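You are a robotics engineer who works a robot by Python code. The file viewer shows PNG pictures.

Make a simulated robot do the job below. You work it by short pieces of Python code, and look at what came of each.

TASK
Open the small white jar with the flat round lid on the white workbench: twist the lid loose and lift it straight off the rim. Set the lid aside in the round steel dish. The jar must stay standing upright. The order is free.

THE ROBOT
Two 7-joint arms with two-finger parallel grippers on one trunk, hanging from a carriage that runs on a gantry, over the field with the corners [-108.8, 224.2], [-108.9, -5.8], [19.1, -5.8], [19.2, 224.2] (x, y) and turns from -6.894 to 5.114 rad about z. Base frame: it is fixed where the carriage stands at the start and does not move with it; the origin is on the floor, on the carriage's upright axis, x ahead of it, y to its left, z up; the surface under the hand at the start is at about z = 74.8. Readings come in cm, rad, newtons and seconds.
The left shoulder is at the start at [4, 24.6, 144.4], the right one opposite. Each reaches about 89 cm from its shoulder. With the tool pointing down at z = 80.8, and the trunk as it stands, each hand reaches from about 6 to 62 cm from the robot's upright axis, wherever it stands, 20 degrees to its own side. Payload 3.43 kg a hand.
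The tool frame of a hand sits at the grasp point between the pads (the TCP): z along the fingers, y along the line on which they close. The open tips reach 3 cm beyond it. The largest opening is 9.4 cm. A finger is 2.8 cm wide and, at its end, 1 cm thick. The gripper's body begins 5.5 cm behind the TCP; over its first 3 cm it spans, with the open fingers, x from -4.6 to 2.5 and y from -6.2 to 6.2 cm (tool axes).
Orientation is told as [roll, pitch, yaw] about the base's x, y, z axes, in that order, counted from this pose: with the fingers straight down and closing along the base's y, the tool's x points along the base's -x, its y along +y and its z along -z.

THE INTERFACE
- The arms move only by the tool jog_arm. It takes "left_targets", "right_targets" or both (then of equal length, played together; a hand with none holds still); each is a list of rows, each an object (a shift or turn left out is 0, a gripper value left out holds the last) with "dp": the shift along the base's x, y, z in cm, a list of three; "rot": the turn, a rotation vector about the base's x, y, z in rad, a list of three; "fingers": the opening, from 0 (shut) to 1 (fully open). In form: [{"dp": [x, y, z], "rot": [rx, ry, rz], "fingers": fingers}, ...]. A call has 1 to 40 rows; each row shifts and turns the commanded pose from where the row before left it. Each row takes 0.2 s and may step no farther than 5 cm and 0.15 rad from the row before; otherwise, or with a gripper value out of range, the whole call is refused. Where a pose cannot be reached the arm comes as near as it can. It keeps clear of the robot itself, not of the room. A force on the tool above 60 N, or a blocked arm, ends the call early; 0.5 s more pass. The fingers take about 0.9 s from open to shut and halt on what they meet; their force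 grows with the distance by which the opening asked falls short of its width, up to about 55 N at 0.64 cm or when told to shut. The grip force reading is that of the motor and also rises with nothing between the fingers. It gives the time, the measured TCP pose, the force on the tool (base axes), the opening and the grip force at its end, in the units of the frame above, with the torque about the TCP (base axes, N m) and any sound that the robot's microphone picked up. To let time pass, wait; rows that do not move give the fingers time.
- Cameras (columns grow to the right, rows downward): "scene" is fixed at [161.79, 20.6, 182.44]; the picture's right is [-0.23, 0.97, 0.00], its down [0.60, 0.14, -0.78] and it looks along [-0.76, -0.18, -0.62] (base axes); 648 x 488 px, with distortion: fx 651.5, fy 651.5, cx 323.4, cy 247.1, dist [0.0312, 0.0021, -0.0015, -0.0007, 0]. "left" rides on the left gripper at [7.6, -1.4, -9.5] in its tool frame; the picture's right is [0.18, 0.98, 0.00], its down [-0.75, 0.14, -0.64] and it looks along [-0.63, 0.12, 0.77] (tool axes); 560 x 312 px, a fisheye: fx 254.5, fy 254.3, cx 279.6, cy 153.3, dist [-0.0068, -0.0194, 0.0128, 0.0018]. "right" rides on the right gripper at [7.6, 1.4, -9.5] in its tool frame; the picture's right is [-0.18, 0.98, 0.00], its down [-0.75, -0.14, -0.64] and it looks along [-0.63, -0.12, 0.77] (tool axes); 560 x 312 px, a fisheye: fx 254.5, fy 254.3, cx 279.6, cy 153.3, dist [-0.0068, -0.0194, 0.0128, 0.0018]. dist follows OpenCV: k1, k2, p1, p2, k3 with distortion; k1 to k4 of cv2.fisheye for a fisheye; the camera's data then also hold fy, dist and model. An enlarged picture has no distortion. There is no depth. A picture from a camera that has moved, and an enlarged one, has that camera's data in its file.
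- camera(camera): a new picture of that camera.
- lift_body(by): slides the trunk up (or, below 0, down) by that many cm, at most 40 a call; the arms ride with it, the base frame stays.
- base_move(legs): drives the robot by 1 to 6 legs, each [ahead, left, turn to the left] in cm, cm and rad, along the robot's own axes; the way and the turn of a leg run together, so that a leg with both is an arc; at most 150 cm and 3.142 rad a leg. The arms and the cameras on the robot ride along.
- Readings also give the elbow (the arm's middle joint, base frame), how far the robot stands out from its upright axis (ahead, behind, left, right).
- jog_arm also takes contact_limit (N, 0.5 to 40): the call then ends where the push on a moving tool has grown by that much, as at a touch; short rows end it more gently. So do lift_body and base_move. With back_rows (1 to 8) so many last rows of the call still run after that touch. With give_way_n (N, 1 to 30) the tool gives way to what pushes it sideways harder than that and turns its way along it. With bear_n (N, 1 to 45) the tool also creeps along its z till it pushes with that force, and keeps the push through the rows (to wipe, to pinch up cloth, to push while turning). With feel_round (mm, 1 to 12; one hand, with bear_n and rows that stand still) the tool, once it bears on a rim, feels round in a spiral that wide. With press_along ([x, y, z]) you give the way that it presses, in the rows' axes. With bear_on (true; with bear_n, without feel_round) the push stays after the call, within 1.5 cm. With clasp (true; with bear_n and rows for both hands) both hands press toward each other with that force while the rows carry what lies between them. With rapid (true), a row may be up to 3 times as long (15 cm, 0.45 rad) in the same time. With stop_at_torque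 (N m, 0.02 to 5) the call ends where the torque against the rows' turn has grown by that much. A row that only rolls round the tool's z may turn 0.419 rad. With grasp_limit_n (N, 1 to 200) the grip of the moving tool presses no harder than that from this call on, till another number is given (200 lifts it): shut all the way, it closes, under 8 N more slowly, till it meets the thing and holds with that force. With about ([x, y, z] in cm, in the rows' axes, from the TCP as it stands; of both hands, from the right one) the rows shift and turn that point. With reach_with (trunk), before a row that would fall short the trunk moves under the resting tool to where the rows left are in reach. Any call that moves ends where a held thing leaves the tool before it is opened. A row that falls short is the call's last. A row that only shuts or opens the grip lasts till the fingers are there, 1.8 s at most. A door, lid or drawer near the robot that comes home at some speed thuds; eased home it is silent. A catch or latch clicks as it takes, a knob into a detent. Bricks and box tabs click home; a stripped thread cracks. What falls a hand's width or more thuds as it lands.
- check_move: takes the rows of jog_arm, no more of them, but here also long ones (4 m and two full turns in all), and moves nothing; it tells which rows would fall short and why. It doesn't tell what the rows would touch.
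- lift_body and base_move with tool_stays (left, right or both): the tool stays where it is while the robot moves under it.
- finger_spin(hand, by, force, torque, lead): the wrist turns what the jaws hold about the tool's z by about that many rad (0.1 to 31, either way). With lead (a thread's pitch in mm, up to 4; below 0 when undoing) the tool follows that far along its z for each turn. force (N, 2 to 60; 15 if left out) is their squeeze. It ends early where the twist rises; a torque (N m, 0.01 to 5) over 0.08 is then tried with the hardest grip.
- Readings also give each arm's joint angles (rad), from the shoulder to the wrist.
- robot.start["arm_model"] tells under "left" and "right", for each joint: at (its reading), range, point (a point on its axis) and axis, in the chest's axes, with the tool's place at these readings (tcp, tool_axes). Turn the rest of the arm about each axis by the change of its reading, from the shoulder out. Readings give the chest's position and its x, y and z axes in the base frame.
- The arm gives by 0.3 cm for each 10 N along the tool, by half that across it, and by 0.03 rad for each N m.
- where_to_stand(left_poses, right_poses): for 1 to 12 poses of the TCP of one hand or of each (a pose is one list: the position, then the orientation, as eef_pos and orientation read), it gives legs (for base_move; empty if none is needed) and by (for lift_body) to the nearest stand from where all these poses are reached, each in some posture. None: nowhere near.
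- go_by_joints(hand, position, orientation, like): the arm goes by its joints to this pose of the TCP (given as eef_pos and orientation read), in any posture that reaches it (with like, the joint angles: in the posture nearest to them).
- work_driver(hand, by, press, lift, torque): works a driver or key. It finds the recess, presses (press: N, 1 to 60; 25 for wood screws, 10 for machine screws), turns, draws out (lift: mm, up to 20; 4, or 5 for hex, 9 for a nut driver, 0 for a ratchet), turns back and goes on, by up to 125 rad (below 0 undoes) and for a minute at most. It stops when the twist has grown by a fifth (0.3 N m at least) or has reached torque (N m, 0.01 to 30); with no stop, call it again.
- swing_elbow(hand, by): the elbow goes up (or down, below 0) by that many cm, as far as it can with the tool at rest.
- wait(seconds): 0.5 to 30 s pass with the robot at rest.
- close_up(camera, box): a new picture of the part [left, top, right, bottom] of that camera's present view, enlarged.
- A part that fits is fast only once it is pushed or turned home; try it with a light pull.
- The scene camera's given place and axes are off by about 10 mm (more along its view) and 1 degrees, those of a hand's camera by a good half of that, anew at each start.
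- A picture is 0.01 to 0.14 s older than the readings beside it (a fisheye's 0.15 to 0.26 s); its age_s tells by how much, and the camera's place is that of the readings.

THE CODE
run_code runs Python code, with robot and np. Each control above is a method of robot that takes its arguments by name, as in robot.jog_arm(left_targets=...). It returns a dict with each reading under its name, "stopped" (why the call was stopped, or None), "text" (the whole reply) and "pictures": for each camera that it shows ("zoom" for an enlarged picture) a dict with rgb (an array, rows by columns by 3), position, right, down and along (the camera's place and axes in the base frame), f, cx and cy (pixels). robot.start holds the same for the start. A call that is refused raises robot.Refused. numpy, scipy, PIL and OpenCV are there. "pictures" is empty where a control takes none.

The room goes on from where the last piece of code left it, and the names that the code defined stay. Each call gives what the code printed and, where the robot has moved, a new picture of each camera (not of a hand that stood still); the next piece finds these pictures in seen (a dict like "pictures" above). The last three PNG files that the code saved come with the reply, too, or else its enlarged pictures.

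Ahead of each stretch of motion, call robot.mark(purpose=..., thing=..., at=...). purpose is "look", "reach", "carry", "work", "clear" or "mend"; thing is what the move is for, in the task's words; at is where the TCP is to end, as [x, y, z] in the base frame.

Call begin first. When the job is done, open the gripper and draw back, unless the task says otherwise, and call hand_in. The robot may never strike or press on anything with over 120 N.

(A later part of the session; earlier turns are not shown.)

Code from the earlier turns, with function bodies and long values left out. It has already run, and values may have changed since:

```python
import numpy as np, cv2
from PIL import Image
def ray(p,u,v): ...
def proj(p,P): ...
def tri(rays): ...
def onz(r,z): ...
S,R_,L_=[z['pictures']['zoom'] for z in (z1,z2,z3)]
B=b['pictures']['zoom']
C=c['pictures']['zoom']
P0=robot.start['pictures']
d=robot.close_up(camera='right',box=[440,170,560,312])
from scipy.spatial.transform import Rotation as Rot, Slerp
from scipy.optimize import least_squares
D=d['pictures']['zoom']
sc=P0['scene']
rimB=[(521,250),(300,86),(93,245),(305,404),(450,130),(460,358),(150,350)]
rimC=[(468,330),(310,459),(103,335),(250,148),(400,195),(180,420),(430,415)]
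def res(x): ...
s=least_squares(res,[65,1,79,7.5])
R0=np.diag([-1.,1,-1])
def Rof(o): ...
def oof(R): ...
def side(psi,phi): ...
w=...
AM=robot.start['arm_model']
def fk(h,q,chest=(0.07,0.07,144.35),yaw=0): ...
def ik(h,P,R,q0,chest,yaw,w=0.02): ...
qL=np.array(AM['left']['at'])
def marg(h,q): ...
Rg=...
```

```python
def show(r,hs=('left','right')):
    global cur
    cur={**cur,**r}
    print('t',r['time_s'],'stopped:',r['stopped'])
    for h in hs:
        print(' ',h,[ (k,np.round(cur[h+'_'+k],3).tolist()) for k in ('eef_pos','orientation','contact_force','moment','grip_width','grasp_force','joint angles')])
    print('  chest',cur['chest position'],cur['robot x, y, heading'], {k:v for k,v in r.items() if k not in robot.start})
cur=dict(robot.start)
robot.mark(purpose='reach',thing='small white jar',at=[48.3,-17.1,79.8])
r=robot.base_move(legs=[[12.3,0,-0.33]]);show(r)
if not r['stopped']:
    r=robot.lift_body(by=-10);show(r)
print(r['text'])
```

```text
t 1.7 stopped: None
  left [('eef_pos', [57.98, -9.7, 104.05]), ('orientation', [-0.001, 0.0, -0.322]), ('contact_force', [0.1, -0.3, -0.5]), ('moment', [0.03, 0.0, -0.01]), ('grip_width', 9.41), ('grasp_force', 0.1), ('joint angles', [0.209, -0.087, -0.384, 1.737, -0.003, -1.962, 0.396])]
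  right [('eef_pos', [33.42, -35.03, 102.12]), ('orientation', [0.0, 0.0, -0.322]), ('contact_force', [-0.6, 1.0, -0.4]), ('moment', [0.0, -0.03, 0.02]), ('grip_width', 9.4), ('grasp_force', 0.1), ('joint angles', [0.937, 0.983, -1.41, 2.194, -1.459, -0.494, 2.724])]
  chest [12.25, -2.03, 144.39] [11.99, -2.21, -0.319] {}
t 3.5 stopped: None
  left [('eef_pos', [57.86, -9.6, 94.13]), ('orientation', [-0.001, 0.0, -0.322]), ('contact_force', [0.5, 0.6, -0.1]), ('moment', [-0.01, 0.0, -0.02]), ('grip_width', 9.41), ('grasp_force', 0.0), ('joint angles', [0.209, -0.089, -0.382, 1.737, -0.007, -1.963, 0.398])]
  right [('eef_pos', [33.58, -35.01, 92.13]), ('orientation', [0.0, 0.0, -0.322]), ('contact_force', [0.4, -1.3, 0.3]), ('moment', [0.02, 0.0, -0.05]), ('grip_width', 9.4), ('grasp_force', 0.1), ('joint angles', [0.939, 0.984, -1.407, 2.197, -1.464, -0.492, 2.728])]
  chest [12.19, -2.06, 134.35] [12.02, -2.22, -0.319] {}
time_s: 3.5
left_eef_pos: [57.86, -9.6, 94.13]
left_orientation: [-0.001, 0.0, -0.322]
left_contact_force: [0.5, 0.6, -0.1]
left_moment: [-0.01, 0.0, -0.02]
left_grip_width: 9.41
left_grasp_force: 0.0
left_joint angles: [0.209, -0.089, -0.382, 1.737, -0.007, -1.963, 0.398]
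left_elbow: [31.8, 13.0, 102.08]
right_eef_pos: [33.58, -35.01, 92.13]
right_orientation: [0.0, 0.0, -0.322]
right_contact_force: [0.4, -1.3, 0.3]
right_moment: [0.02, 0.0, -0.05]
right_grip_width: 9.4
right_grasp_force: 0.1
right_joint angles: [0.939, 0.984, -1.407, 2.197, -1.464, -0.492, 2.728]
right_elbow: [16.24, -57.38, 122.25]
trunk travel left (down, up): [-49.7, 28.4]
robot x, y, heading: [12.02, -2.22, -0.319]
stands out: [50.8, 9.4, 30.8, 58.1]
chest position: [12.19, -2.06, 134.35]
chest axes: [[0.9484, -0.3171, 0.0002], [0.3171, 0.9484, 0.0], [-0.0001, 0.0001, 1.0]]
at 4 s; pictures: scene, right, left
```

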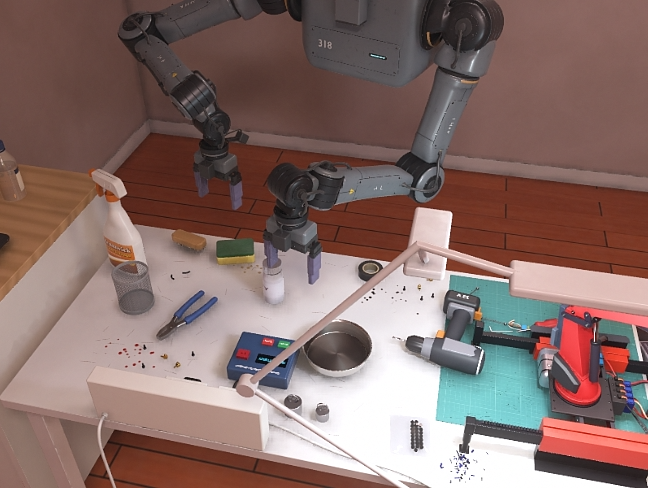

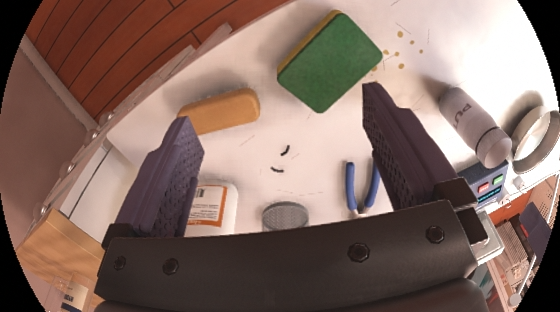

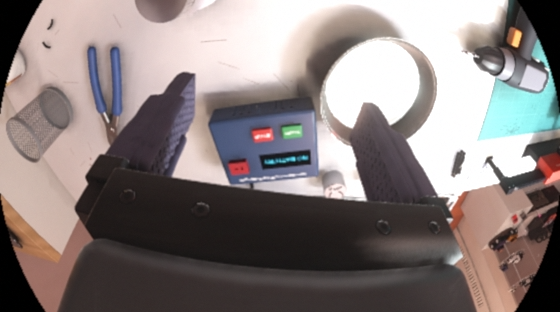

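```python
P1=dict(seen)
def pose(h): return np.array(cur[h+'_eef_pos'],float),Rof(cur[h+'_orientation'])
def rows(Ps,Rs,fing=None):
    out=[]
    for i in range(1,len(Ps)):
        rw={'dp':(Ps[i]-Ps[i-1]).tolist(),'rot':Rot.from_matrix(Rs[i]@Rs[i-1].T).as_rotvec().tolist()}
        if fing is not None: rw['fingers']=float(fing if np.isscalar(fing) else fing[i])
        out.append(rw)
    return out
def ease(n,a=0.15):
    t=(np.arange(n)+.5)/n; v=np.minimum(1,np.minimum(t,1-t)/a+0.1); return np.r_[0,np.cumsum(v)/v.sum()]
def bez(pts,s):
    pts=[np.array(p,float) for p in pts]
    while len(pts)>1: pts=[(1-s)*a+s*b for a,b in zip(pts,pts[1:])]
    return pts[0]
def Rz(a): return Rot.from_rotvec([0,0,a]).as_matrix()
J=np.array([49.5,-17,79.6]); Rg=side(0.08,np.radians(12))
pR,RR=pose('right'); pL,RL=pose('left')
rv=Rot.from_matrix(Rg@RR.T).as_rotvec(); 
if rv[2]<0: rv=rv*(1-2*np.pi/np.linalg.norm(rv))
print(rv,np.linalg.norm(rv))
n=29; s=ease(n)
pre=J-8*Rg[:,2]
PsR=[bez([pR,pR+[0,9,0],pre+[-7,-0.5,4],pre],t) for t in s]
RsR=[Rot.from_rotvec(rv*t).as_matrix()@RR for t in s]
yaw0=-3.5
PsL=[bez([pL,[49.5,-17,93]],t) for t in s]
RsL=[Rz((yaw0+0.322)*t)@RL for t in s]
rowsR=rows(PsR,RsR); rowsL=rows(PsL,RsL,0.72)
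print(max(np.linalg.norm(x['rot']) for x in rowsR))
print(robot.check_move(left_targets=rowsL,right_targets=rowsR)['text'])
ch=np.array(cur['chest position']);q=np.array(cur['right_joint angles'])
for P,R in list(zip(PsR,RsR))[::2]:
    q,e=ik('right',P,R,q,ch,-0.3227); print(P,R[:,2],q,round(e,2),fk('right',q,ch,-0.3227)[2][3:6].ravel())
e1=robot.close_up(camera='right',box=[435,80,520,175])
```

```text
[-2.18  0.27  2.66] 3.453164687934773
0.1355342993099011
left hand would fall short: row 3, 4, 5, 6, 7, 8, 9, 10, 11, 12, 13, 14, 15, 16, 17, 18, 19, 20, 21, 22, 23, 24, 25, 26, 27, 28 (row 3: the arm would meet the robot's body; short by 0.3 cm and 0.087 rad; another posture of the arm reaches the last pose; with reach_with the robot looks for a place from which the rows are in reach)
right hand would fall short: row 6, 7, 8, 9, 10, 12, 15, 16, 17, 18, 19, 20, 21, 22, 23, 24, 25, 26, 27, 28 (row 6: joint 5, 7 at its end (1 is at the shoulder); short by 0.5 cm and 0.052 rad; another posture of the arm reaches the last pose; with reach_with the robot looks for a place from which the rows are in reach)
[ 33.58 -35.01  92.13] [ 0.  0. -1.] [ 1.37  0.96 -1.94  2.22 -1.2  -0.4   2.78] 0.0 [ 20.09 -58.08 128.93  35.95 -36.96 118.31  33.58 -35.01 111.13]
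[ 33.58 -34.31  92.12] [-0.   -0.06 -1.  ] [ 1.44  0.87 -2.03  2.23 -1.22 -0.43  2.82] 0.0 [ 23.06 -56.93 129.8   36.42 -34.59 118.27  33.67 -33.24 111.08]
[ 33.61 -32.67  91.98] [-0.   -0.19 -0.98] [ 1.55  0.61 -2.2   2.23 -1.25 -0.45  2.94] 0.0 [ 30.37 -52.36 132.02  36.89 -28.64 117.71  33.62 -29.03 110.62]
[ 33.69 -30.64  91.6 ] [ 0.04 -0.35 -0.93] [ 1.47  0.4  -2.17  2.19 -1.47 -0.5   3.  ] 0.51 [ 34.99 -47.01 129.34  36.81 -21.99 115.88  33.28 -24.34 109.32]
[ 33.85 -28.69  91.04] [ 0.11 -0.49 -0.86] [ 1.52  0.11 -2.32  2.12 -1.47 -0.45  3.  ] 1.73 [ 39.71 -38.84 130.47  35.82 -16.31 113.51  33.11 -20.35 107.4 ]
[ 34.09 -26.84  90.3 ] [ 0.2  -0.6  -0.77] [ 1.53 -0.2  -2.46  2.04 -1.47 -0.36  3.  ] 2.15 [ 41.92 -28.89 130.63  33.36 -10.7  110.47  32.1  -16.11 104.98]
[ 34.43 -25.11  89.43] [ 0.32 -0.67 -0.67] [ 1.52 -0.4  -2.57  2.01 -1.47 -0.34  2.99] 2.93 [ 41.67 -22.26 130.3   30.28  -8.05 108.42  30.19 -14.1  103.47]
[ 34.88 -23.51  88.46] [ 0.45 -0.69 -0.56] [ 1.53 -0.4  -2.57  1.97 -1.47 -0.4   2.73] 7.55 [ 41.67 -22.27 130.34  31.3   -7.8  108.12  31.25 -13.85 103.17]
[ 35.46 -22.06  87.39] [ 0.59 -0.67 -0.45] [ 1.51 -0.4  -2.57  1.93 -1.47 -0.5   2.46] 11.53 [ 41.63 -22.25 129.99  32.2   -7.42 107.6   32.13 -13.43 102.61]
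[ 36.18 -20.78  86.28] [ 0.71 -0.61 -0.36] [ 1.48 -0.4  -2.57  1.86 -1.47 -0.64  2.15] 14.57 [ 41.44 -22.19 128.81  33.12  -6.68 106.44  32.91 -12.62 101.37]
[ 37.05 -19.7   85.14] [ 0.82 -0.5  -0.28] [ 1.03  0.07 -2.57  1.78 -0.02 -2.01  0.17] 2.9 [ 34.24 -35.96 114.55  26.03 -16.78  95.18  23.03 -11.44  90.33]
[ 38.09 -18.82  84.01] [ 0.91 -0.36 -0.22] [ 1.    0.03 -2.57  1.72 -0.35 -2.01  0.25] 1.99 [ 34.18 -34.51 113.87  26.35 -15.53  94.15  22.2  -12.34  88.35]
[ 39.31 -18.16  82.91] [ 0.96 -0.2  -0.19] [ 0.98 -0.01 -2.57  1.65 -0.74 -2.01  0.38] 1.33 [ 33.98 -33.26 113.18  26.84 -14.53  92.98  22.   -14.22  86.85]
[ 40.65 -17.76  81.91] [ 0.98 -0.04 -0.19] [ 0.95 -0.04 -2.57  1.56 -1.15 -2.01  0.56] 1.4 [ 33.71 -31.98 112.5   27.7  -13.61  91.61  22.89 -16.44  86.15]
[ 41.52 -17.64  81.37] [ 0.98  0.06 -0.2 ] [ 0.94 -0.06 -2.57  1.51 -1.39 -2.01  0.67] 2.0 [ 33.63 -31.19 112.23  28.37 -13.04  90.94  23.89 -17.5   86.35]
at 4 s; pictures: scene, 017_zoom.png
```

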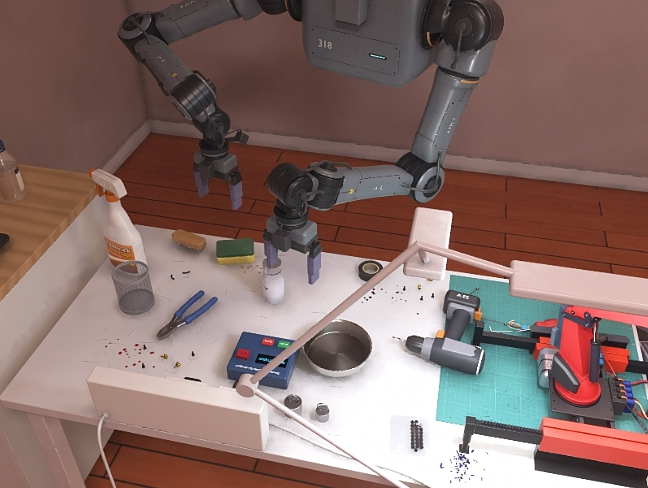

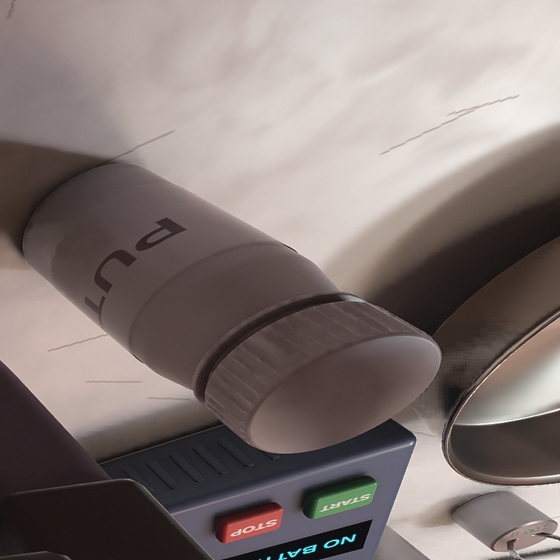

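```python
E1=e1['pictures']['zoom']
def chk(**k): print(robot.check_move(**k)['text'].rsplit('\n',1)[0]); print('--')
print('L translate'); chk(left_targets=rows(PsL,[RL]*len(PsL)))
print('L rotate cw'); chk(left_targets=rows([pL]*len(PsL),RsL))
print('L rotate ccw'); chk(left_targets=[{'rot':[0,0,0.1]}]*25)
print('L translate then cw'); chk(left_targets=[{'dp':(np.array([49.5,-17,91])-pL).tolist()}]+[{'rot':[0,0,-0.1]}]*33)
print('L translate then ccw'); chk(left_targets=[{'dp':(np.array([49.5,-17,87.7])-pL).tolist()}]+[{'rot':[0,0,0.1]}]*33)
q0=np.array(cur['right_joint angles']); q1,e=ik('right',pre,Rg,np.array([0,0.5,-1.4,1.6,1,0,-2.6]),ch,-0.3227); print(q1,e)
for t in np.linspace(0,1,15):
    P,R,pts,_=fk('right',q0+(q1-q0)*t,ch,-0.3227); print(round(t,2),P,R[:,2],R[:,0],pts[3:6].ravel())
```

```text
L translate
every row is in reach
--
L rotate cw
left hand would fall short: row 2, 3, 4, 5, 6, 7, 8, 9, 10, 11, 12, 13, 14, 15, 16, 17, 18, 19, 20, 21, 22, 23, 24, 25, 26, 27, 28 (row 2: the arm would meet the robot's body; short by 0.0 cm and 0.052 rad; another posture of the arm reaches the last pose; with reach_with the robot looks for a place from which the rows are in reach)
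--
L rotate ccw
every row is in reach
--
L translate then cw
left hand would fall short: row 6, 7, 8, 9, 10, 11, 12, 13, 14, 15, 16, 17, 18, 19, 20, 21, 22, 23, 24, 25, 26, 27, 28, 29, 30, 31, 32, 33, 34 (row 6: the arm would meet the robot's body; short by 0.0 cm and 0.087 rad; another posture of the arm reaches the last pose; with reach_with the robot looks for a place from which the rows are in reach)
--
L translate then ccw
every row is in reach
--
[ 0.01  0.51 -1.44  1.57  0.98 -0.   -2.67] 0.0012151904383336945
0.0 [ 33.51 -34.95  92.12] [-0. -0. -1.] [-0.95  0.32  0.  ] [ 16.38 -57.36 122.17  36.26 -37.41 118.01  33.52 -34.93 111.12]
0.07 [ 34.33 -30.28  89.99] [ 0.02  0.15 -0.99] [-1.    0.03 -0.01] [ 16.45 -56.61 120.46  36.23 -36.79 115.34  34.02 -33.19 108.76]
0.14 [ 35.36 -25.87  88.37] [ 0.05  0.3  -0.95] [-0.97 -0.23 -0.12] [ 16.37 -55.78 118.75  35.97 -36.06 112.63  34.41 -31.48 106.5 ]
0.21 [ 36.61 -21.88  87.18] [ 0.1   0.42 -0.9 ] [-0.85 -0.43 -0.3 ] [ 16.13 -54.87 117.04  35.47 -35.23 109.93  34.68 -29.85 104.32]
0.29 [ 38.04 -18.42  86.32] [ 0.17  0.52 -0.84] [-0.66 -0.57 -0.49] [ 15.74 -53.87 115.36  34.74 -34.3  107.24  34.82 -28.31 102.21]
0.36 [ 39.58 -15.57  85.69] [ 0.25  0.6  -0.76] [-0.4  -0.65 -0.64] [ 15.19 -52.8  113.72  33.77 -33.26 104.6   34.79 -26.9  100.17]
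0.43 [ 41.14 -13.4   85.19] [ 0.35  0.64 -0.68] [-0.12 -0.69 -0.71] [ 14.5  -51.65 112.13  32.57 -32.11 102.03  34.58 -25.62  98.18]
0.5 [ 42.63 -11.93  84.75] [ 0.45  0.66 -0.6 ] [ 0.17 -0.72 -0.67] [ 13.66 -50.43 110.62  31.14 -30.87  99.56  34.16 -24.47  96.23]
0.57 [ 43.93 -11.17  84.3 ] [ 0.55  0.65 -0.53] [ 0.4  -0.76 -0.51] [ 12.69 -49.14 109.2   29.48 -29.52  97.21  33.49 -23.45  94.35]
0.64 [ 44.92 -11.07  83.81] [ 0.65  0.6  -0.46] [ 0.55 -0.79 -0.26] [ 11.59 -47.78 107.88  27.62 -28.09  95.    32.55 -22.56  92.52]
0.71 [ 45.48 -11.57  83.26] [ 0.75  0.54 -0.4 ] [ 0.6  -0.8   0.06] [ 10.37 -46.35 106.68  25.55 -26.57  92.95  31.31 -21.76  90.78]
0.79 [ 45.5  -12.59  82.68] [ 0.83  0.45 -0.34] [ 0.55 -0.73  0.39] [  9.04 -44.87 105.61  23.29 -24.96  91.1   29.76 -21.04  89.15]
0.86 [ 44.92 -14.02  82.11] [ 0.9   0.34 -0.29] [ 0.44 -0.58  0.69] [  7.6  -43.34 104.69  20.86 -23.28  89.45  27.89 -20.38  87.65]
0.93 [ 43.66 -15.74  81.61] [ 0.95  0.21 -0.25] [ 0.31 -0.32  0.9 ] [  6.09 -41.75 103.92  18.28 -21.53  88.02  25.69 -19.75  86.33]
1.0 [ 41.7  -17.63  81.26] [ 0.98  0.08 -0.21] [0.21 0.02 0.98] [  4.5  -40.13 103.32  15.55 -19.72  86.84  23.18 -19.11  85.22]
at 4 s; pictures: scene
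```

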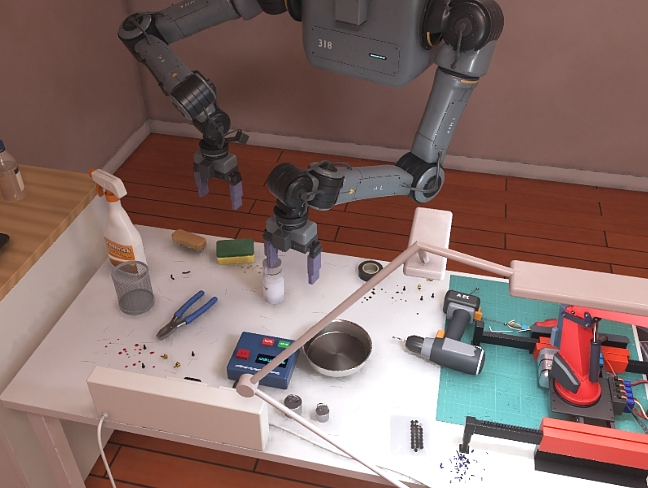

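```python
import re
def chk(**k):
    t=robot.check_move(**k)['text'].rsplit('\n',1)[0]
    t=re.sub(r'row (\d+)(, \d+)+, (\d+)',r'rows \1..\3',t); print('   ',t); return t
for z in (87.7,89.5,90.2):
    print(z,'cw'); chk(left_targets=[{'dp':(np.array([49.5,-17,z])-pL).tolist()}]+[{'rot':[0,0,-0.1]}]*36)
print('ccw'); chk(left_targets=[{'dp':(np.array([49.5,-17,87.7])-pL).tolist()}]+[{'rot':[0,0,0.15]}]*36)
n=36; s=ease(n,0.1)
RsR=[fk('right',q0+(q1-q0)*t,ch,-0.3227)[1] for t in s]; RsR[0]=RR; RsR[-1]=Rg
PsR=[bez([pR,pR+[1,10,-1],pre+[-3,1,4],pre],t) for t in s]
rowsR=rows(PsR,RsR); print([round(np.linalg.norm(x['rot']),3) for x in rowsR])
chk(right_targets=rowsR)
q=q0
for P,R in list(zip(PsR,RsR))[::3]:
    q,e=ik('right',P,R,q,ch,-0.3227); print(P,R[:,2],q,round(e,2),fk('right',q,ch,-0.3227)[2][3:6].ravel())
```

```text
87.7 cw
    left hand would fall short: rows 8..37 (row 8: the arm would meet the robot's body; short by 0.0 cm and 0.087 rad; another posture of the arm reaches the last pose; with reach_with the robot looks for a place from which the rows are in reach)
89.5 cw
    left hand would fall short: rows 7..37 (row 7: the arm would meet the robot's body; short by 0.0 cm and 0.14 rad; another posture of the arm reaches the last pose; with reach_with the robot looks for a place from which the rows are in reach)
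90.2 cw
    left hand would fall short: rows 6..36 (row 6: the arm would meet the robot's body; short by 0.0 cm and 0.052 rad; another posture of the arm reaches the last pose; with reach_with the robot looks for a place from which the rows are in reach)
ccw
    left hand would fall short: rows 24..37 (row 24: joint 5, 6, 7 at its end (1 is at the shoulder); short by 0.2 cm and 0.105 rad; another posture of the arm reaches the last pose; with reach_with the robot looks for a place from which the rows are in reach)
[np.float64(0.033), np.float64(0.072), np.float64(0.11), np.float64(0.138), np.float64(0.136), np.float64(0.135), np.float64(0.134), np.float64(0.133), np.float64(0.132), np.float64(0.132), np.float64(0.131), np.float64(0.131), np.float64(0.13), np.float64(0.13), np.float64(0.13), np.float64(0.13), np.float64(0.131), np.float64(0.132), np.float64(0.132), np.float64(0.134), np.float64(0.135), np.float64(0.136), np.float64(0.138), np.float64(0.14), np.float64(0.142), np.float64(0.144), np.float64(0.146), np.float64(0.148), np.float64(0.151), np.float64(0.153), np.float64(0.156), np.float64(0.158), np.float64(0.161), np.float64(0.13), np.float64(0.085), np.float64(0.04)]
    every row is in reach
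[ 33.58 -35.01  92.13] [ 0.  0. -1.] [ 1.37  0.96 -1.94  2.22 -1.2  -0.4   2.78] 0.0 [ 20.09 -58.08 128.93  35.95 -36.96 118.31  33.58 -35.01 111.13]
[ 33.74 -33.62  91.96] [ 0.01  0.1  -0.99] [ 1.28  1.01 -1.84  2.21 -1.15 -0.36  2.5 ] 0.0 [ 18.1  -58.53 127.71  35.48 -38.21 117.95  33.58 -35.54 110.86]
[ 34.16 -31.    91.46] [ 0.05  0.28 -0.96] [ 1.07  1.08 -1.63  2.19 -1.04 -0.28  1.97] 0.0 [ 14.5  -58.82 125.17  34.21 -40.26 116.39  33.27 -36.41 109.65]
[ 34.7  -28.51  90.77] [ 0.11  0.44 -0.89] [ 0.8   1.12 -1.41  2.16 -0.91 -0.22  1.46] 0.0 [ 11.21 -58.45 122.57  32.48 -41.64 113.88  32.55 -36.89 107.68]
[ 35.35 -26.19  89.91] [ 0.21  0.56 -0.8 ] [ 0.52  1.12 -1.18  2.13 -0.78 -0.17  0.95] 0.0 [  8.04 -57.44 119.81  30.31 -42.21 110.7   31.44 -36.82 105.16]
[ 36.09 -24.07  88.92] [ 0.32  0.63 -0.7 ] [ 0.25  1.08 -0.99  2.09 -0.63 -0.14  0.43] 0.0 [  4.94 -55.73 116.94  27.77 -41.84 107.12  30.02 -36.11 102.31]
[ 36.89 -22.19  87.82] [ 0.45  0.66 -0.6 ] [ 0.09  1.03 -0.94  2.06 -0.44 -0.1  -0.07] 0.0 [  2.8  -54.06 114.89  25.02 -40.41 103.47  28.41 -34.73  99.31]
[ 37.74 -20.58  86.65] [ 0.58  0.64 -0.51] [ 0.04  0.98 -1.03  2.01 -0.17 -0.06 -0.55] 0.0 [  2.09 -52.82 113.45  22.28 -37.98  99.95  26.77 -32.71  96.33]
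[ 38.63 -19.28  85.44] [ 0.7   0.57 -0.42] [ 0.01  0.91 -1.12  1.95  0.09 -0.03 -1.03] 0.0 [  1.7  -50.98 111.43  19.77 -34.72  96.62  25.27 -30.13  93.49]
[ 39.52 -18.31  84.21] [ 0.81  0.46 -0.35] [-0.    0.82 -1.23  1.87  0.35 -0.01 -1.5 ] 0.0 [  1.88 -48.62 109.12  17.71 -30.79  93.56  24.07 -27.14  90.87]
[ 40.41 -17.72  83.  ] [ 0.9   0.33 -0.29] [ 0.01  0.71 -1.34  1.77  0.62  0.   -1.97] 0.0 [  2.82 -45.8  106.72  16.27 -26.46  90.74  23.3  -23.92  88.48]
[ 41.27 -17.55  81.84] [ 0.96  0.17 -0.23] [ 0.01  0.58 -1.41  1.65  0.87  0.   -2.43] 0.0 [  3.91 -42.22 104.39  15.59 -21.99  88.12  23.07 -20.7   86.29]
[ 41.7  -17.63  81.26] [ 0.98  0.08 -0.21] [ 0.01  0.51 -1.44  1.57  0.98 -0.   -2.67] 0.0 [  4.5  -40.13 103.32  15.55 -19.72  86.84  23.18 -19.11  85.22]
at 4 s; pictures: scene
```

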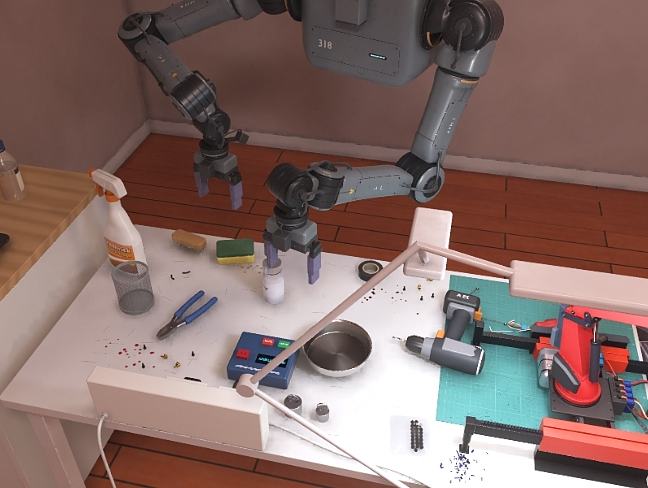

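```python
tt=np.linspace(0,1,300)
Rf=[fk('right',q0+(q1-q0)*t,ch,-0.3227)[1] for t in tt]
arc=np.r_[0,np.cumsum([Rot.from_matrix(b_@a_.T).magnitude() for a_,b_ in zip(Rf,Rf[1:])])]
n=35; s=ease(n,0.1); ts=np.interp(s*arc[-1],arc,tt)
RsR=[fk('right',q0+(q1-q0)*t,ch,-0.3227)[1] for t in ts]; RsR[0]=RR; RsR[-1]=Rg
PsR=[bez([pR,pR+[1,10,-1],pre+[-4,0.5,4],pre],t) for t in ts]
rowsR=rows(PsR,RsR)
aL=np.array([49.5,-17,91.3])
PsL=[bez([pL,aL+[1,1,2],aL],t) for t in s]; RsL=[Rz(-0.28*t**2)@RL for t in s]
rowsL=rows(PsL,RsL,0.7)
print(max(np.linalg.norm(x['rot']) for x in rowsR))
t=chk(left_targets=rowsL,right_targets=rowsR)
if 'every row is in reach' in t and 'short' not in t:
    robot.mark(purpose='reach',thing='small white jar and its lid',at=[48.3,-17.1,79.8])
    r=robot.jog_arm(left_targets=rowsL,right_targets=rowsR);show(r)
```

```text
0.1438846747486177
    every row is in reach
t 11.1 stopped: None
  left [('eef_pos', [49.6, -16.94, 91.14]), ('orientation', [0.001, -0.002, -0.603]), ('contact_force', [0.5, 0.5, 0.5]), ('moment', [-0.01, -0.03, 0.02]), ('grip_width', 6.62), ('grasp_force', 0.2), ('joint angles', [0.152, -0.133, -0.606, 1.688, -0.07, -1.887, 0.405])]
  right [('eef_pos', [41.69, -17.52, 81.15]), ('orientation', [0.007, 1.365, -3.053]), ('contact_force', [0.4, -0.6, 0.0]), ('moment', [0.01, 0.02, 0.0]), ('grip_width', 9.4), ('grasp_force', 0.1), ('joint angles', [0.197, 0.503, -1.728, 1.515, 1.168, -0.124, -2.548])]
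  chest [12.2, -2.01, 134.46] [12.02, -2.22, -0.319] {"left joints allow a turn about the tool's z of": [0.0, -3.316], "right joints allow a turn about the tool's z of": [6.283, -0.524]}
at 11 s; pictures: scene, right, left
```

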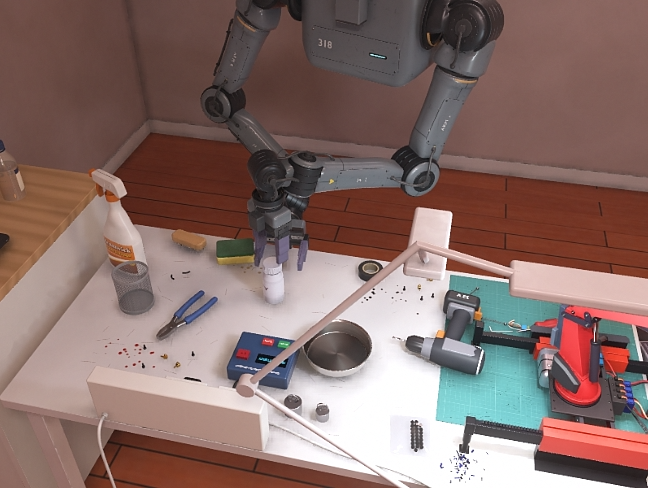

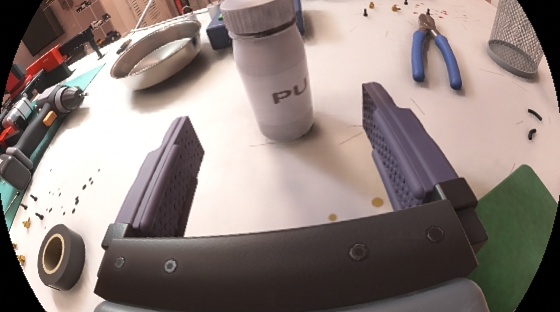

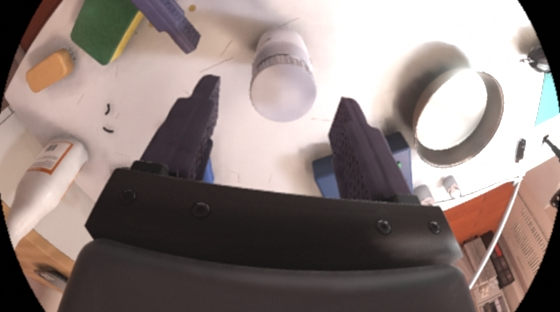

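```python
P2=dict(seen); cur2=dict(cur)
F1=robot.close_up(camera='left',box=[190,0,370,150])['pictures']['zoom']
F2=robot.close_up(camera='right',box=[170,0,390,160])['pictures']['zoom']
F3=robot.close_up(camera='scene',box=[225,225,325,310])['pictures']['zoom']
def circ(c,z,r,n=60):
    a=np.linspace(0,2*np.pi,n,endpoint=False); return np.stack([c[0]+r*np.cos(a),c[1]+r*np.sin(a),np.full(n,z)],1)
def tips(h,st=None):
    st=st or cur
    p=np.array(st[h+'_eef_pos']);R=Rof(st[h+'_orientation']);w=st[h+'_grip_width']/2
    return np.array([p+R@[x,y,z] for x in (-1.4,0,1.4) for y in (-w,w) for z in (3,0)])
def over(p,sets,name,sc=2):
    im=cv2.resize(p['rgb'],None,fx=sc,fy=sc,interpolation=cv2.INTER_CUBIC).copy()
    for P,col in zip(sets,[(255,0,0),(0,255,0),(0,0,255),(255,255,0),(0,255,255),(255,0,255)]*3):
        for q in (proj(p,P)+.5)*sc-.5:
            if abs(q).max()<5000: cv2.circle(im,tuple(int(round(t)) for t in q),2,col,-1)
    Image.fromarray(im).save(name)
c0=[49.5,-17]
for p,nm in ((F1,'f1'),(F2,'f2'),(F3,'f3')):
    over(p,[circ(c0,86.2,2.25),circ(c0,84.6,2.25),circ(c0,81.6,2.45),circ(c0,75.1,2.4),tips('left'),tips('right')],nm+'.png')
```

```text
at 11 s; pictures: f1.png, f2.png, f3.png
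```

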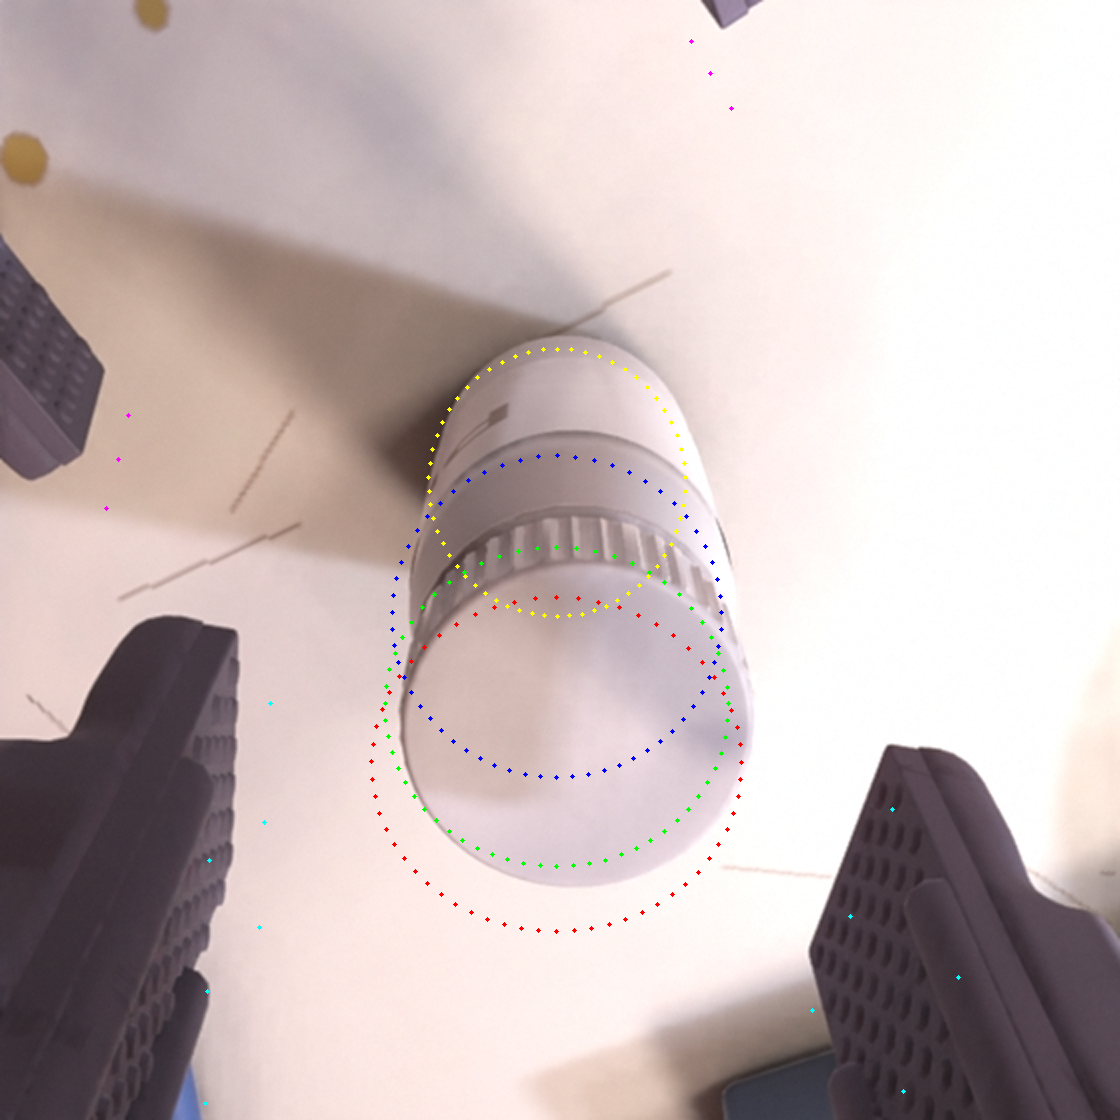

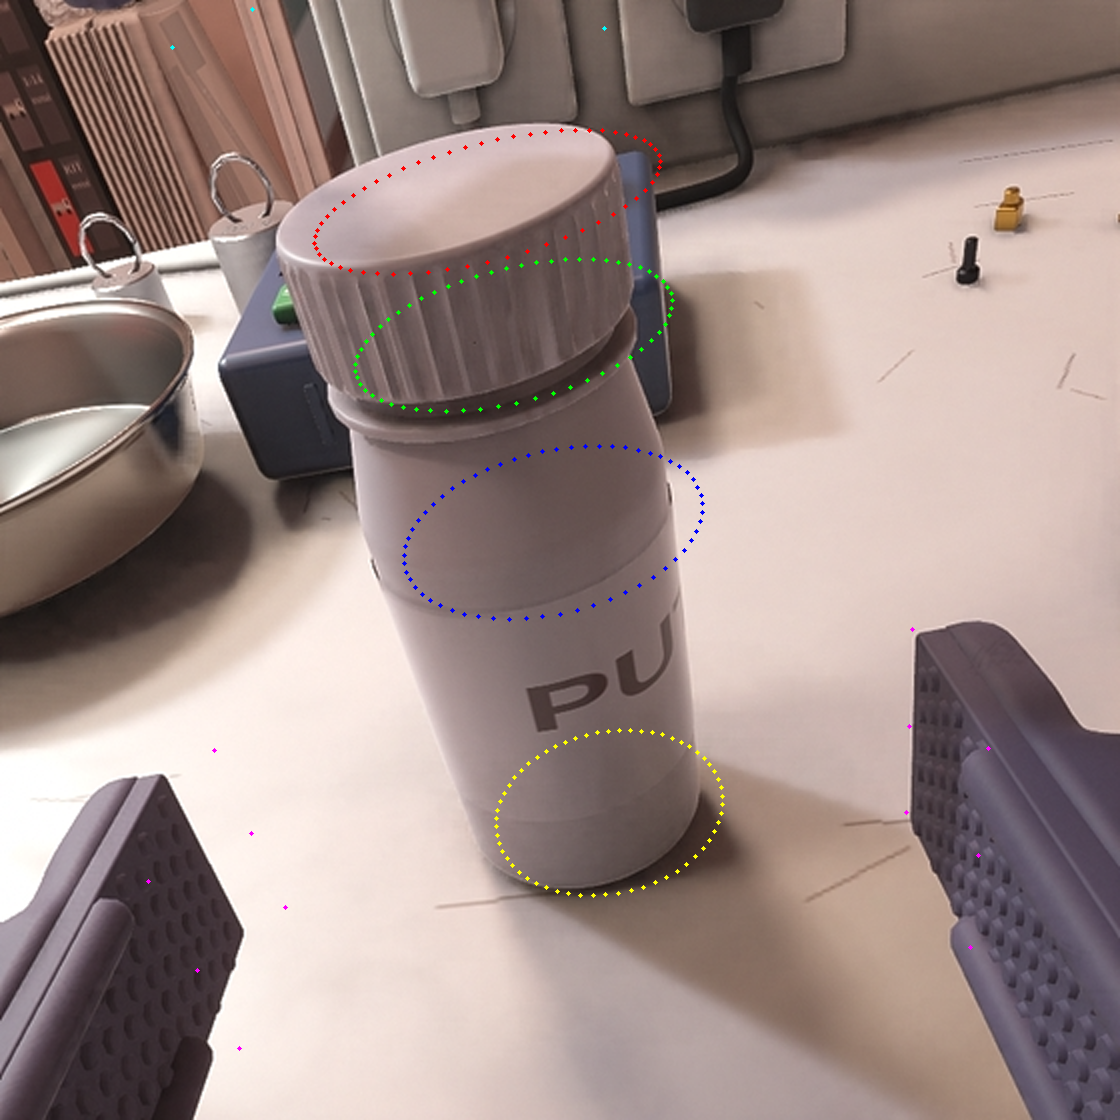

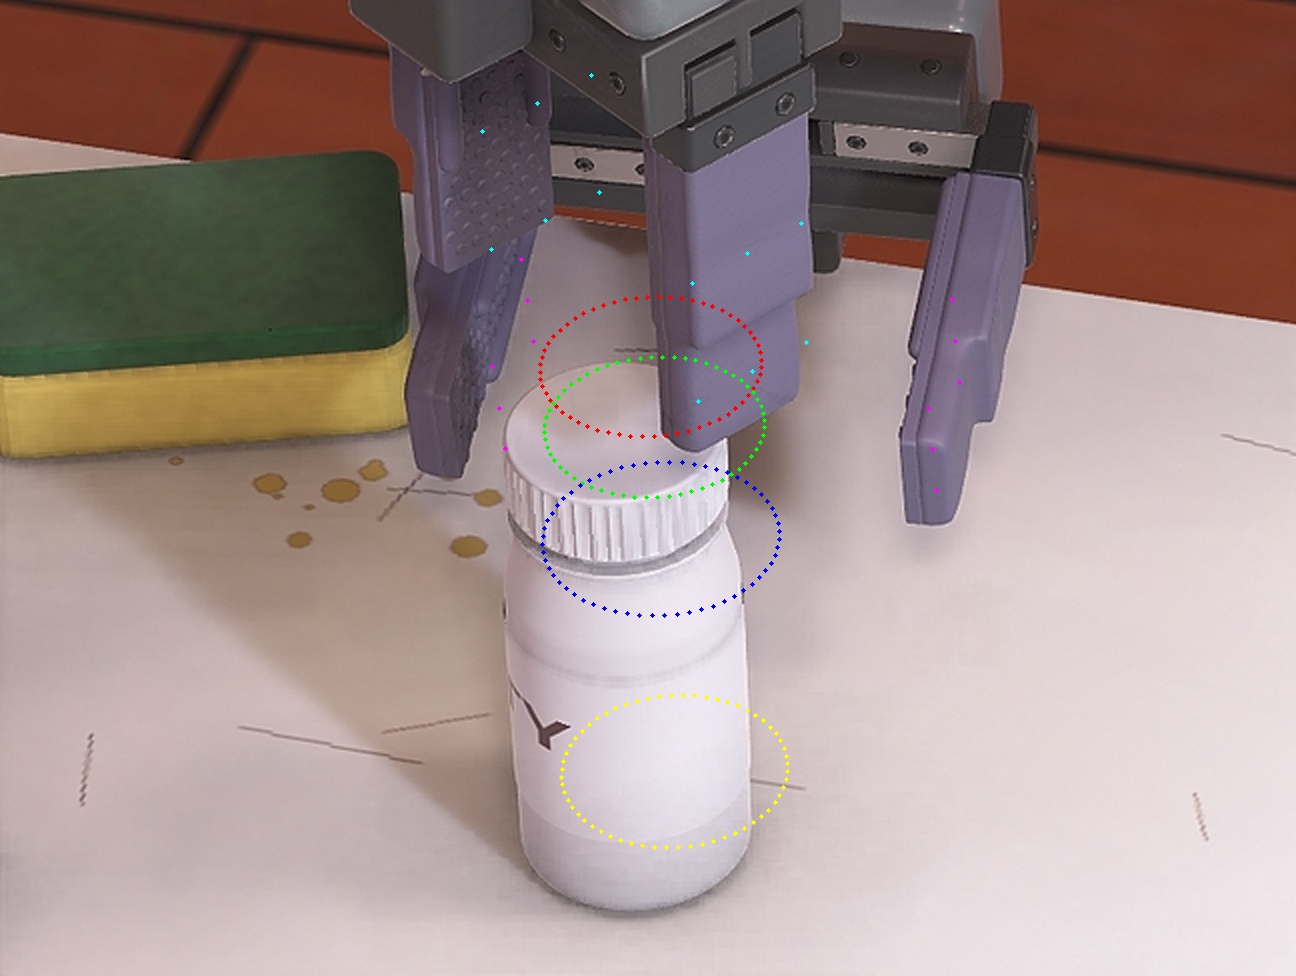

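```python
def adj(p,x):
    M=np.stack([p['right'],p['down'],p['along']],1); q=dict(p)
    q['position']=p['position']+M@x[:3]; M2=M@Rot.from_rotvec(x[3:6]).as_matrix()
    q['right'],q['down'],q['along']=M2.T; return q
h2=lambda L:(np.array(L,float)+.5)/2-.5
CI={'L':0,'R':6,'S':12}
tipobs=[(F1,'L','left',1,-1,(237,630)),(F1,'L','left',-1,-1,(232,858)),(F1,'L','left',1,1,(888,745)),(F1,'L','left',-1,1,(809,952)),
(F1,'L','right',1,1,(82,452)),(F1,'L','right',-1,1,(104,371)),(F1,'L','right',1,-1,(723,28)),
(F2,'R','right',1,-1,(163,775)),(F2,'R','right',-1,-1,(243,932)),(F2,'R','right',1,1,(917,634)),(F2,'R','right',-1,1,(912,828)),
(F3,'S','left',-1,-1,(443,272)),(F3,'S','left',1,-1,(553,217)),(F3,'S','left',-1,1,(663,437)),(F3,'S','right',-1,1,(461,476)),(F3,'S','right',1,-1,(902,432)),(F3,'S','right',-1,-1,(906,522))]
cobs=[(F1,'L',0,h2([(403,730),(415,790),(450,838),(500,870),(575,886),(650,870),(705,830),(742,775),(753,715),(575,560),(500,575),(440,625),(650,575),(710,620)])),
(F1,'L',1,h2([(572,517),(500,533),(645,532)])),
(F1,'L',2,h2([(570,431),(500,445),(440,495),(640,447),(700,497)])),
(F2,'R',0,h2([(278,235),(300,200),(350,170),(450,136),(540,123),(595,130),(614,155),(600,185),(550,220),(480,250),(400,268),(330,270),(290,258)])),
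(F2,'R',1,h2([(330,385),(370,402),(430,404),(500,392),(560,367),(610,333),(630,305)])),
(F2,'R',2,h2([(378,575),(420,603),(480,612),(550,598),(620,564),(665,515)])),
(S,'S',0,[(250,128),(318,81),(386,120),(318,166),(270,94),(366,92)]),
(R_,'R',0,[(202,430),(280,485),(396,405),(315,350),(360,461),(235,375)]),
(L_,'L',0,[(176,345),(210,311),(319,410),(285,442),(215,414),(280,340)]),
(E1,'R',0,[(248,428),(300,453),(441,358),(395,331),(380,427),(305,358)])]
# marks on the bench: scratch end right of jar, scratch ends left
marks=[[(F1,'L',h2((671,271))),(F2,'R',h2((436,907))),(S,'S',(433,339)),(R_,'R',(311,55)),(L_,'L',(476,276)),(E1,'R',(175,130))],
[(F1,'L',h2((293,411))),(F2,'R',h2((806,901))),(S,'S',(176,305)),(L_,'L',(302,224))],
[(F1,'L',h2((301,523))),(F2,'R',h2((844,825))),(S,'S',(200,323)),(L_,'L',(294,266))],
[(F1,'L',h2((24,158))),(S,'S',(229,192)),(L_,'L',(196,56)),(P2['right'],'R',(377.5,202)),(P1['right'],'R',(401,65.5))],
[(F1,'L',h2((152,12))),(S,'S',(241,162)),(L_,'L',(274,50)),(P2['right'],'R',(332.5,217.5))]]
def resid(x,verbose=False):
    r=[]
    for k,(sp,sa) in zip((0,6,12),((.35,.007),(.35,.007),(1,.015))): r+=list(x[k:k+3]/sp)+list(x[k+3:k+6]/sa)
    cx,cy,zt,zb,zl,rl,rb,a_,b_,g_=x[18:28]
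    r+=[(a_-1.35)/.1,(b_-3)/.05,g_/.05]
    off={'left':x[43:46],'right':x[46:49]}; r+=list(x[43:49]/.07)
    def cam(p,c):
        q=adj(p,x[CI[c]:CI[c]+6])
        if p is F1: q['position']=q['position']+off['left']
        if p is F2: q['position']=q['position']+off['right']
        return q
    sg=lambda p: .03 if (p is F1 or p is F2) else (.06 if (p is S or p is F3) else .12)
    for p,c,h,sx,sy,uv in tipobs:
        P=np.array(cur2[h+'_eef_pos'])+off[h]+Rof(cur2[h+'_orientation'])@[sx*a_,sy*(cur2[h+'_grip_width']/2+g_),b_]
        o,d_=ray(cam(p,c),*h2(uv)); e=np.cross(P-o,d_); r+=list(e/.05)
        if verbose: print('tip',c,h,np.linalg.norm(e).round(2),end='; ')
    for p,c,k,pts in cobs:
        q=cam(p,c); z,rad=((zt,rl-.03),(zb,rl),(zl,rb))[k]; es=[]
        for uv in pts:
            o,d_=ray(q,*uv);P=onz((o,d_),z);v=P[:2]-[cx,cy];n_=np.linalg.norm(v);v=v/n_
            e=(n_-rad)*abs(d_[2])/np.hypot(d_[2],d_[:2]@v); r.append(e/sg(p)/1.5); es.append(e)
        if verbose: print('\ncirc',c,k,np.array(es),end='')
    for i,m in enumerate(marks):
        P=x[28+3*i:31+3*i]; r.append((P[2]-x[49])/.02)
        for p,c,uv in m:
            o,d_=ray(cam(p,c),*uv); e=np.cross(P-o,d_); r+=list(e/sg(p))
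            if verbose: print(' m',i,c,np.linalg.norm(e).round(2),end=';')
    r.append((x[49]-74.8)/.3)
    return np.array(r)
x0=np.r_[np.zeros(18),49.5,-16.7,86,84.6,81.6,2.2,2.45,1.35,3,0,np.concatenate([onz(ray(m[0][0],*m[0][2]),74.8) for m in marks]),np.zeros(6),74.8]
sol=least_squares(resid,x0,x_scale='jac');X=sol.x;resid(X,True)
sd=np.sqrt(np.diag(np.linalg.inv(sol.jac.T@sol.jac)))
np.set_printoptions(precision=3)
print('\ncams',X[:18].reshape(3,6));print('jar',X[18:28],'\nsd',sd[18:28],'\noff',X[43:49],'table',X[49])
```

```text
tip L left 0.07; tip L left 0.07; tip L left 0.04; tip L left 0.09; tip L right 0.11; tip L right 0.21; tip L right 0.1; tip R right 0.06; tip R right 0.03; tip R right 0.11; tip R right 0.14; tip S left 0.07; tip S left 0.13; tip S left 0.16; tip S right 0.51; tip S right 0.13; tip S right 0.16; 
circ L 0 [-0.02  0.01  0.01 -0.    0.   -0.   -0.02  0.    0.02  0.01  0.03 -0.02  0.01 -0.02]
circ L 1 [-0.02 -0.   -0.03]
circ L 2 [ 0.    0.04  0.04 -0.02 -0.05]
circ R 0 [ 0.    0.03  0.02  0.01  0.02  0.03 -0.    0.    0.    0.01  0.01  0.01 -0.  ]
circ R 1 [-0.    0.    0.    0.02 -0.   -0.   -0.  ]
circ R 2 [-0.    0.01  0.03 -0.01 -0.02 -0.02]
circ S 0 [-0.04 -0.12  0.02 -0.02 -0.12 -0.04]
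circ R 0 [-0.15 -0.    0.21  0.07  0.12 -0.01]
circ L 0 [ 0.04 -0.13  0.04  0.19  0.23 -0.05]
circ R 0 [-0.02 -0.07  0.05  0.24  0.02  0.26] m 0 L 0.06; m 0 R 0.03; m 0 S 0.31; m 0 R 0.18; m 0 L 0.08; m 0 R 0.09; m 1 L 0.17; m 1 R 0.19; m 1 S 1.32; m 1 L 0.05; m 2 L 0.08; m 2 R 0.06; m 2 S 0.57; m 2 L 0.21; m 3 L 0.16; m 3 S 0.79; m 3 L 0.27; m 3 R 0.23; m 3 R 0.25; m 4 L 0.35; m 4 S 1.59; m 4 L 0.24; m 4 R 0.35;
cams [[ 0.132  0.78   0.515  0.012  0.004 -0.004]
 [ 0.262 -0.544  0.994 -0.011  0.007  0.012]
 [-7.951 -3.167 10.038 -0.019  0.056 -0.011]]
jar [ 50.085 -16.763  85.839  84.325  81.479   2.164   2.398   1.372   3.021  -0.011] 
sd [0.048 0.041 0.061 0.063 0.07  0.015 0.028 0.017 0.04  0.02 ] 
off [ 0.08  -0.01  -0.031  0.027  0.121  0.062] table 74.88837461092236
at 11 s; pictures: none, as the robot has not moved
```

```python
marks[1][2]=(S,'S',(243,294)); marks[4].pop(1)
tipobs=[t for t in tipobs if t[5]!=(461,476)]
sol=least_squares(resid,x0,x_scale='jac',loss='soft_l1',f_scale=2);X=sol.x;resid(X,True)
sd=np.sqrt(np.diag(np.linalg.inv(sol.jac.T@sol.jac)))
print('\ncams',X[:18].reshape(3,6));print('jar',X[18:28],'\nsd',sd[18:28],'\noff',X[43:49],'table',X[49])
```

```text
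tip L left 0.01; tip L left 0.07; tip L left 0.02; tip L left 0.01; tip L right 0.04; tip L right 0.05; tip L right 0.01; tip R right 0.03; tip R right 0.01; tip R right 0.01; tip R right 0.06; tip S left 0.06; tip S left 0.0; tip S left 0.04; tip S right 0.15; tip S right 0.04; 
circ L 0 [-0.023  0.005  0.005 -0.004  0.008  0.007 -0.016  0.004  0.019  0.019  0.039 -0.01   0.008 -0.021]
circ L 1 [-0.017 -0.001 -0.023]
circ L 2 [ 0.003  0.031  0.019 -0.009 -0.02 ]
circ R 0 [-0.02   0.026  0.02   0.008  0.016  0.02  -0.016  0.006  0.009  0.019  0.011 -0.004 -0.025]
circ R 1 [-0.021 -0.005  0.006  0.024  0.007 -0.    -0.011]
circ R 2 [-0.003  0.004  0.031 -0.002 -0.023 -0.028]
circ S 0 [ 0.027 -0.064  0.084  0.069 -0.021 -0.025]
circ R 0 [-0.083 -0.047  0.045  0.024  0.01   0.011]
circ L 0 [ 0.    -0.031 -0.035  0.002  0.094  0.01 ]
circ R 0 [-0.083 -0.05   0.013  0.148  0.031  0.176] m 0 L 0.01; m 0 R 0.01; m 0 S 0.03; m 0 R 0.03; m 0 L 0.05; m 0 R 0.01; m 1 L 0.01; m 1 R 0.0; m 1 S 0.04; m 1 L 0.04; m 2 L 0.0; m 2 R 0.01; m 2 S 0.04; m 2 L 0.02; m 3 L 0.01; m 3 S 0.01; m 3 L 0.03; m 3 R 0.08; m 3 R 0.04; m 4 L 0.0; m 4 L 0.01; m 4 R 0.01;
cams [[ 0.043  0.788  0.107  0.005  0.008  0.006]
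 [ 0.258 -0.423  0.765 -0.007  0.002  0.013]
 [-0.311 -0.797  1.838 -0.001  0.006 -0.001]]
jar [ 50.082 -16.783  85.874  84.344  81.451   2.223   2.447   1.384   2.971   0.115] 
sd [0.05  0.043 0.064 0.066 0.072 0.016 0.03  0.019 0.042 0.025] 
off [ 0.017 -0.028  0.019 -0.007  0.031 -0.006] table 74.72035850027162
at 11 s; pictures: none, as the robot has not moved
```

```python
JX=np.array([50.08,-16.78])
def line(h,P,R=None,n=8,fing=None,via=(),a=0.25):
    p,R_0=pose(h); s=ease(n,a); rv=np.zeros(3) if R is None else Rot.from_matrix(R@R_0.T).as_rotvec()
    return rows([bez([p,*via,P],t) for t in s],[Rot.from_rotvec(rv*t).as_matrix()@R_0 for t in s],fing)
gR=np.r_[JX+[0,-0.03],79.5]-1.0*Rg[:,2]; gL=np.r_[JX+[-0.02,0.03],87.5]
rowsR=line('right',gR,Rg,8,0.8)+[{'fingers':0.0}]
rowsL=line('left',gL,Rz(-0.8)@R0,8,via=[gL+[0,0,2]])+[{}]
t=chk(left_targets=rowsL,right_targets=rowsR)
if 'short' not in t:
    robot.mark(purpose='reach',thing='small white jar and its lid',at=gR.tolist())
    r=robot.jog_arm(left_targets=rowsL,right_targets=rowsR,grasp_limit_n=45);show(r)
    G1=robot.close_up(camera='scene',box=[225,230,325,315])['pictures']['zoom']
    G2=robot.close_up(camera='left',box=[190,20,370,170])['pictures']['zoom']
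    G3=robot.close_up(camera='right',box=[150,0,410,190])['pictures']['zoom']
    for p,c_,nm in ((G1,'S','g1'),(G2,'L','g2'),(G3,'R','g3')):
        over(adj(p,X[CI[c_]:CI[c_]+6]),[circ(JX,85.87,2.2),circ(JX,84.34,2.22),circ(JX,81.45,2.45),tips('left'),tips('right')],nm+'.png')
```

```text
every row is in reach
t 14.2 stopped: None
  left [('eef_pos', [49.97, -16.82, 87.53]), ('orientation', [0.002, 0.002, -0.804]), ('contact_force', [-0.5, 0.6, -0.7]), ('moment', [0.01, -0.02, -0.03]), ('grip_width', 6.62), ('grasp_force', 0.0), ('joint angles', [0.138, -0.129, -0.574, 1.604, -0.15, -1.792, 0.253])]
  right [('eef_pos', [49.05, -16.87, 79.76]), ('orientation', [0.005, 1.36, -3.057]), ('contact_force', [0.1, 0.2, 0.4]), ('moment', [0.0, 0.01, -0.01]), ('grip_width', 4.99), ('grasp_force', 37.5), ('joint angles', [0.291, 0.393, -1.67, 1.351, 1.04, -0.173, -2.45])]
  chest [12.19, -2.05, 134.5] [12.02, -2.22, -0.319] {"left joints allow a turn about the tool's z of": [0.0, -3.84], "right joints allow a turn about the tool's z of": [6.283, -0.873]}
at 14 s; pictures: scene, right, left, g1.png, g2.png, g3.png
```

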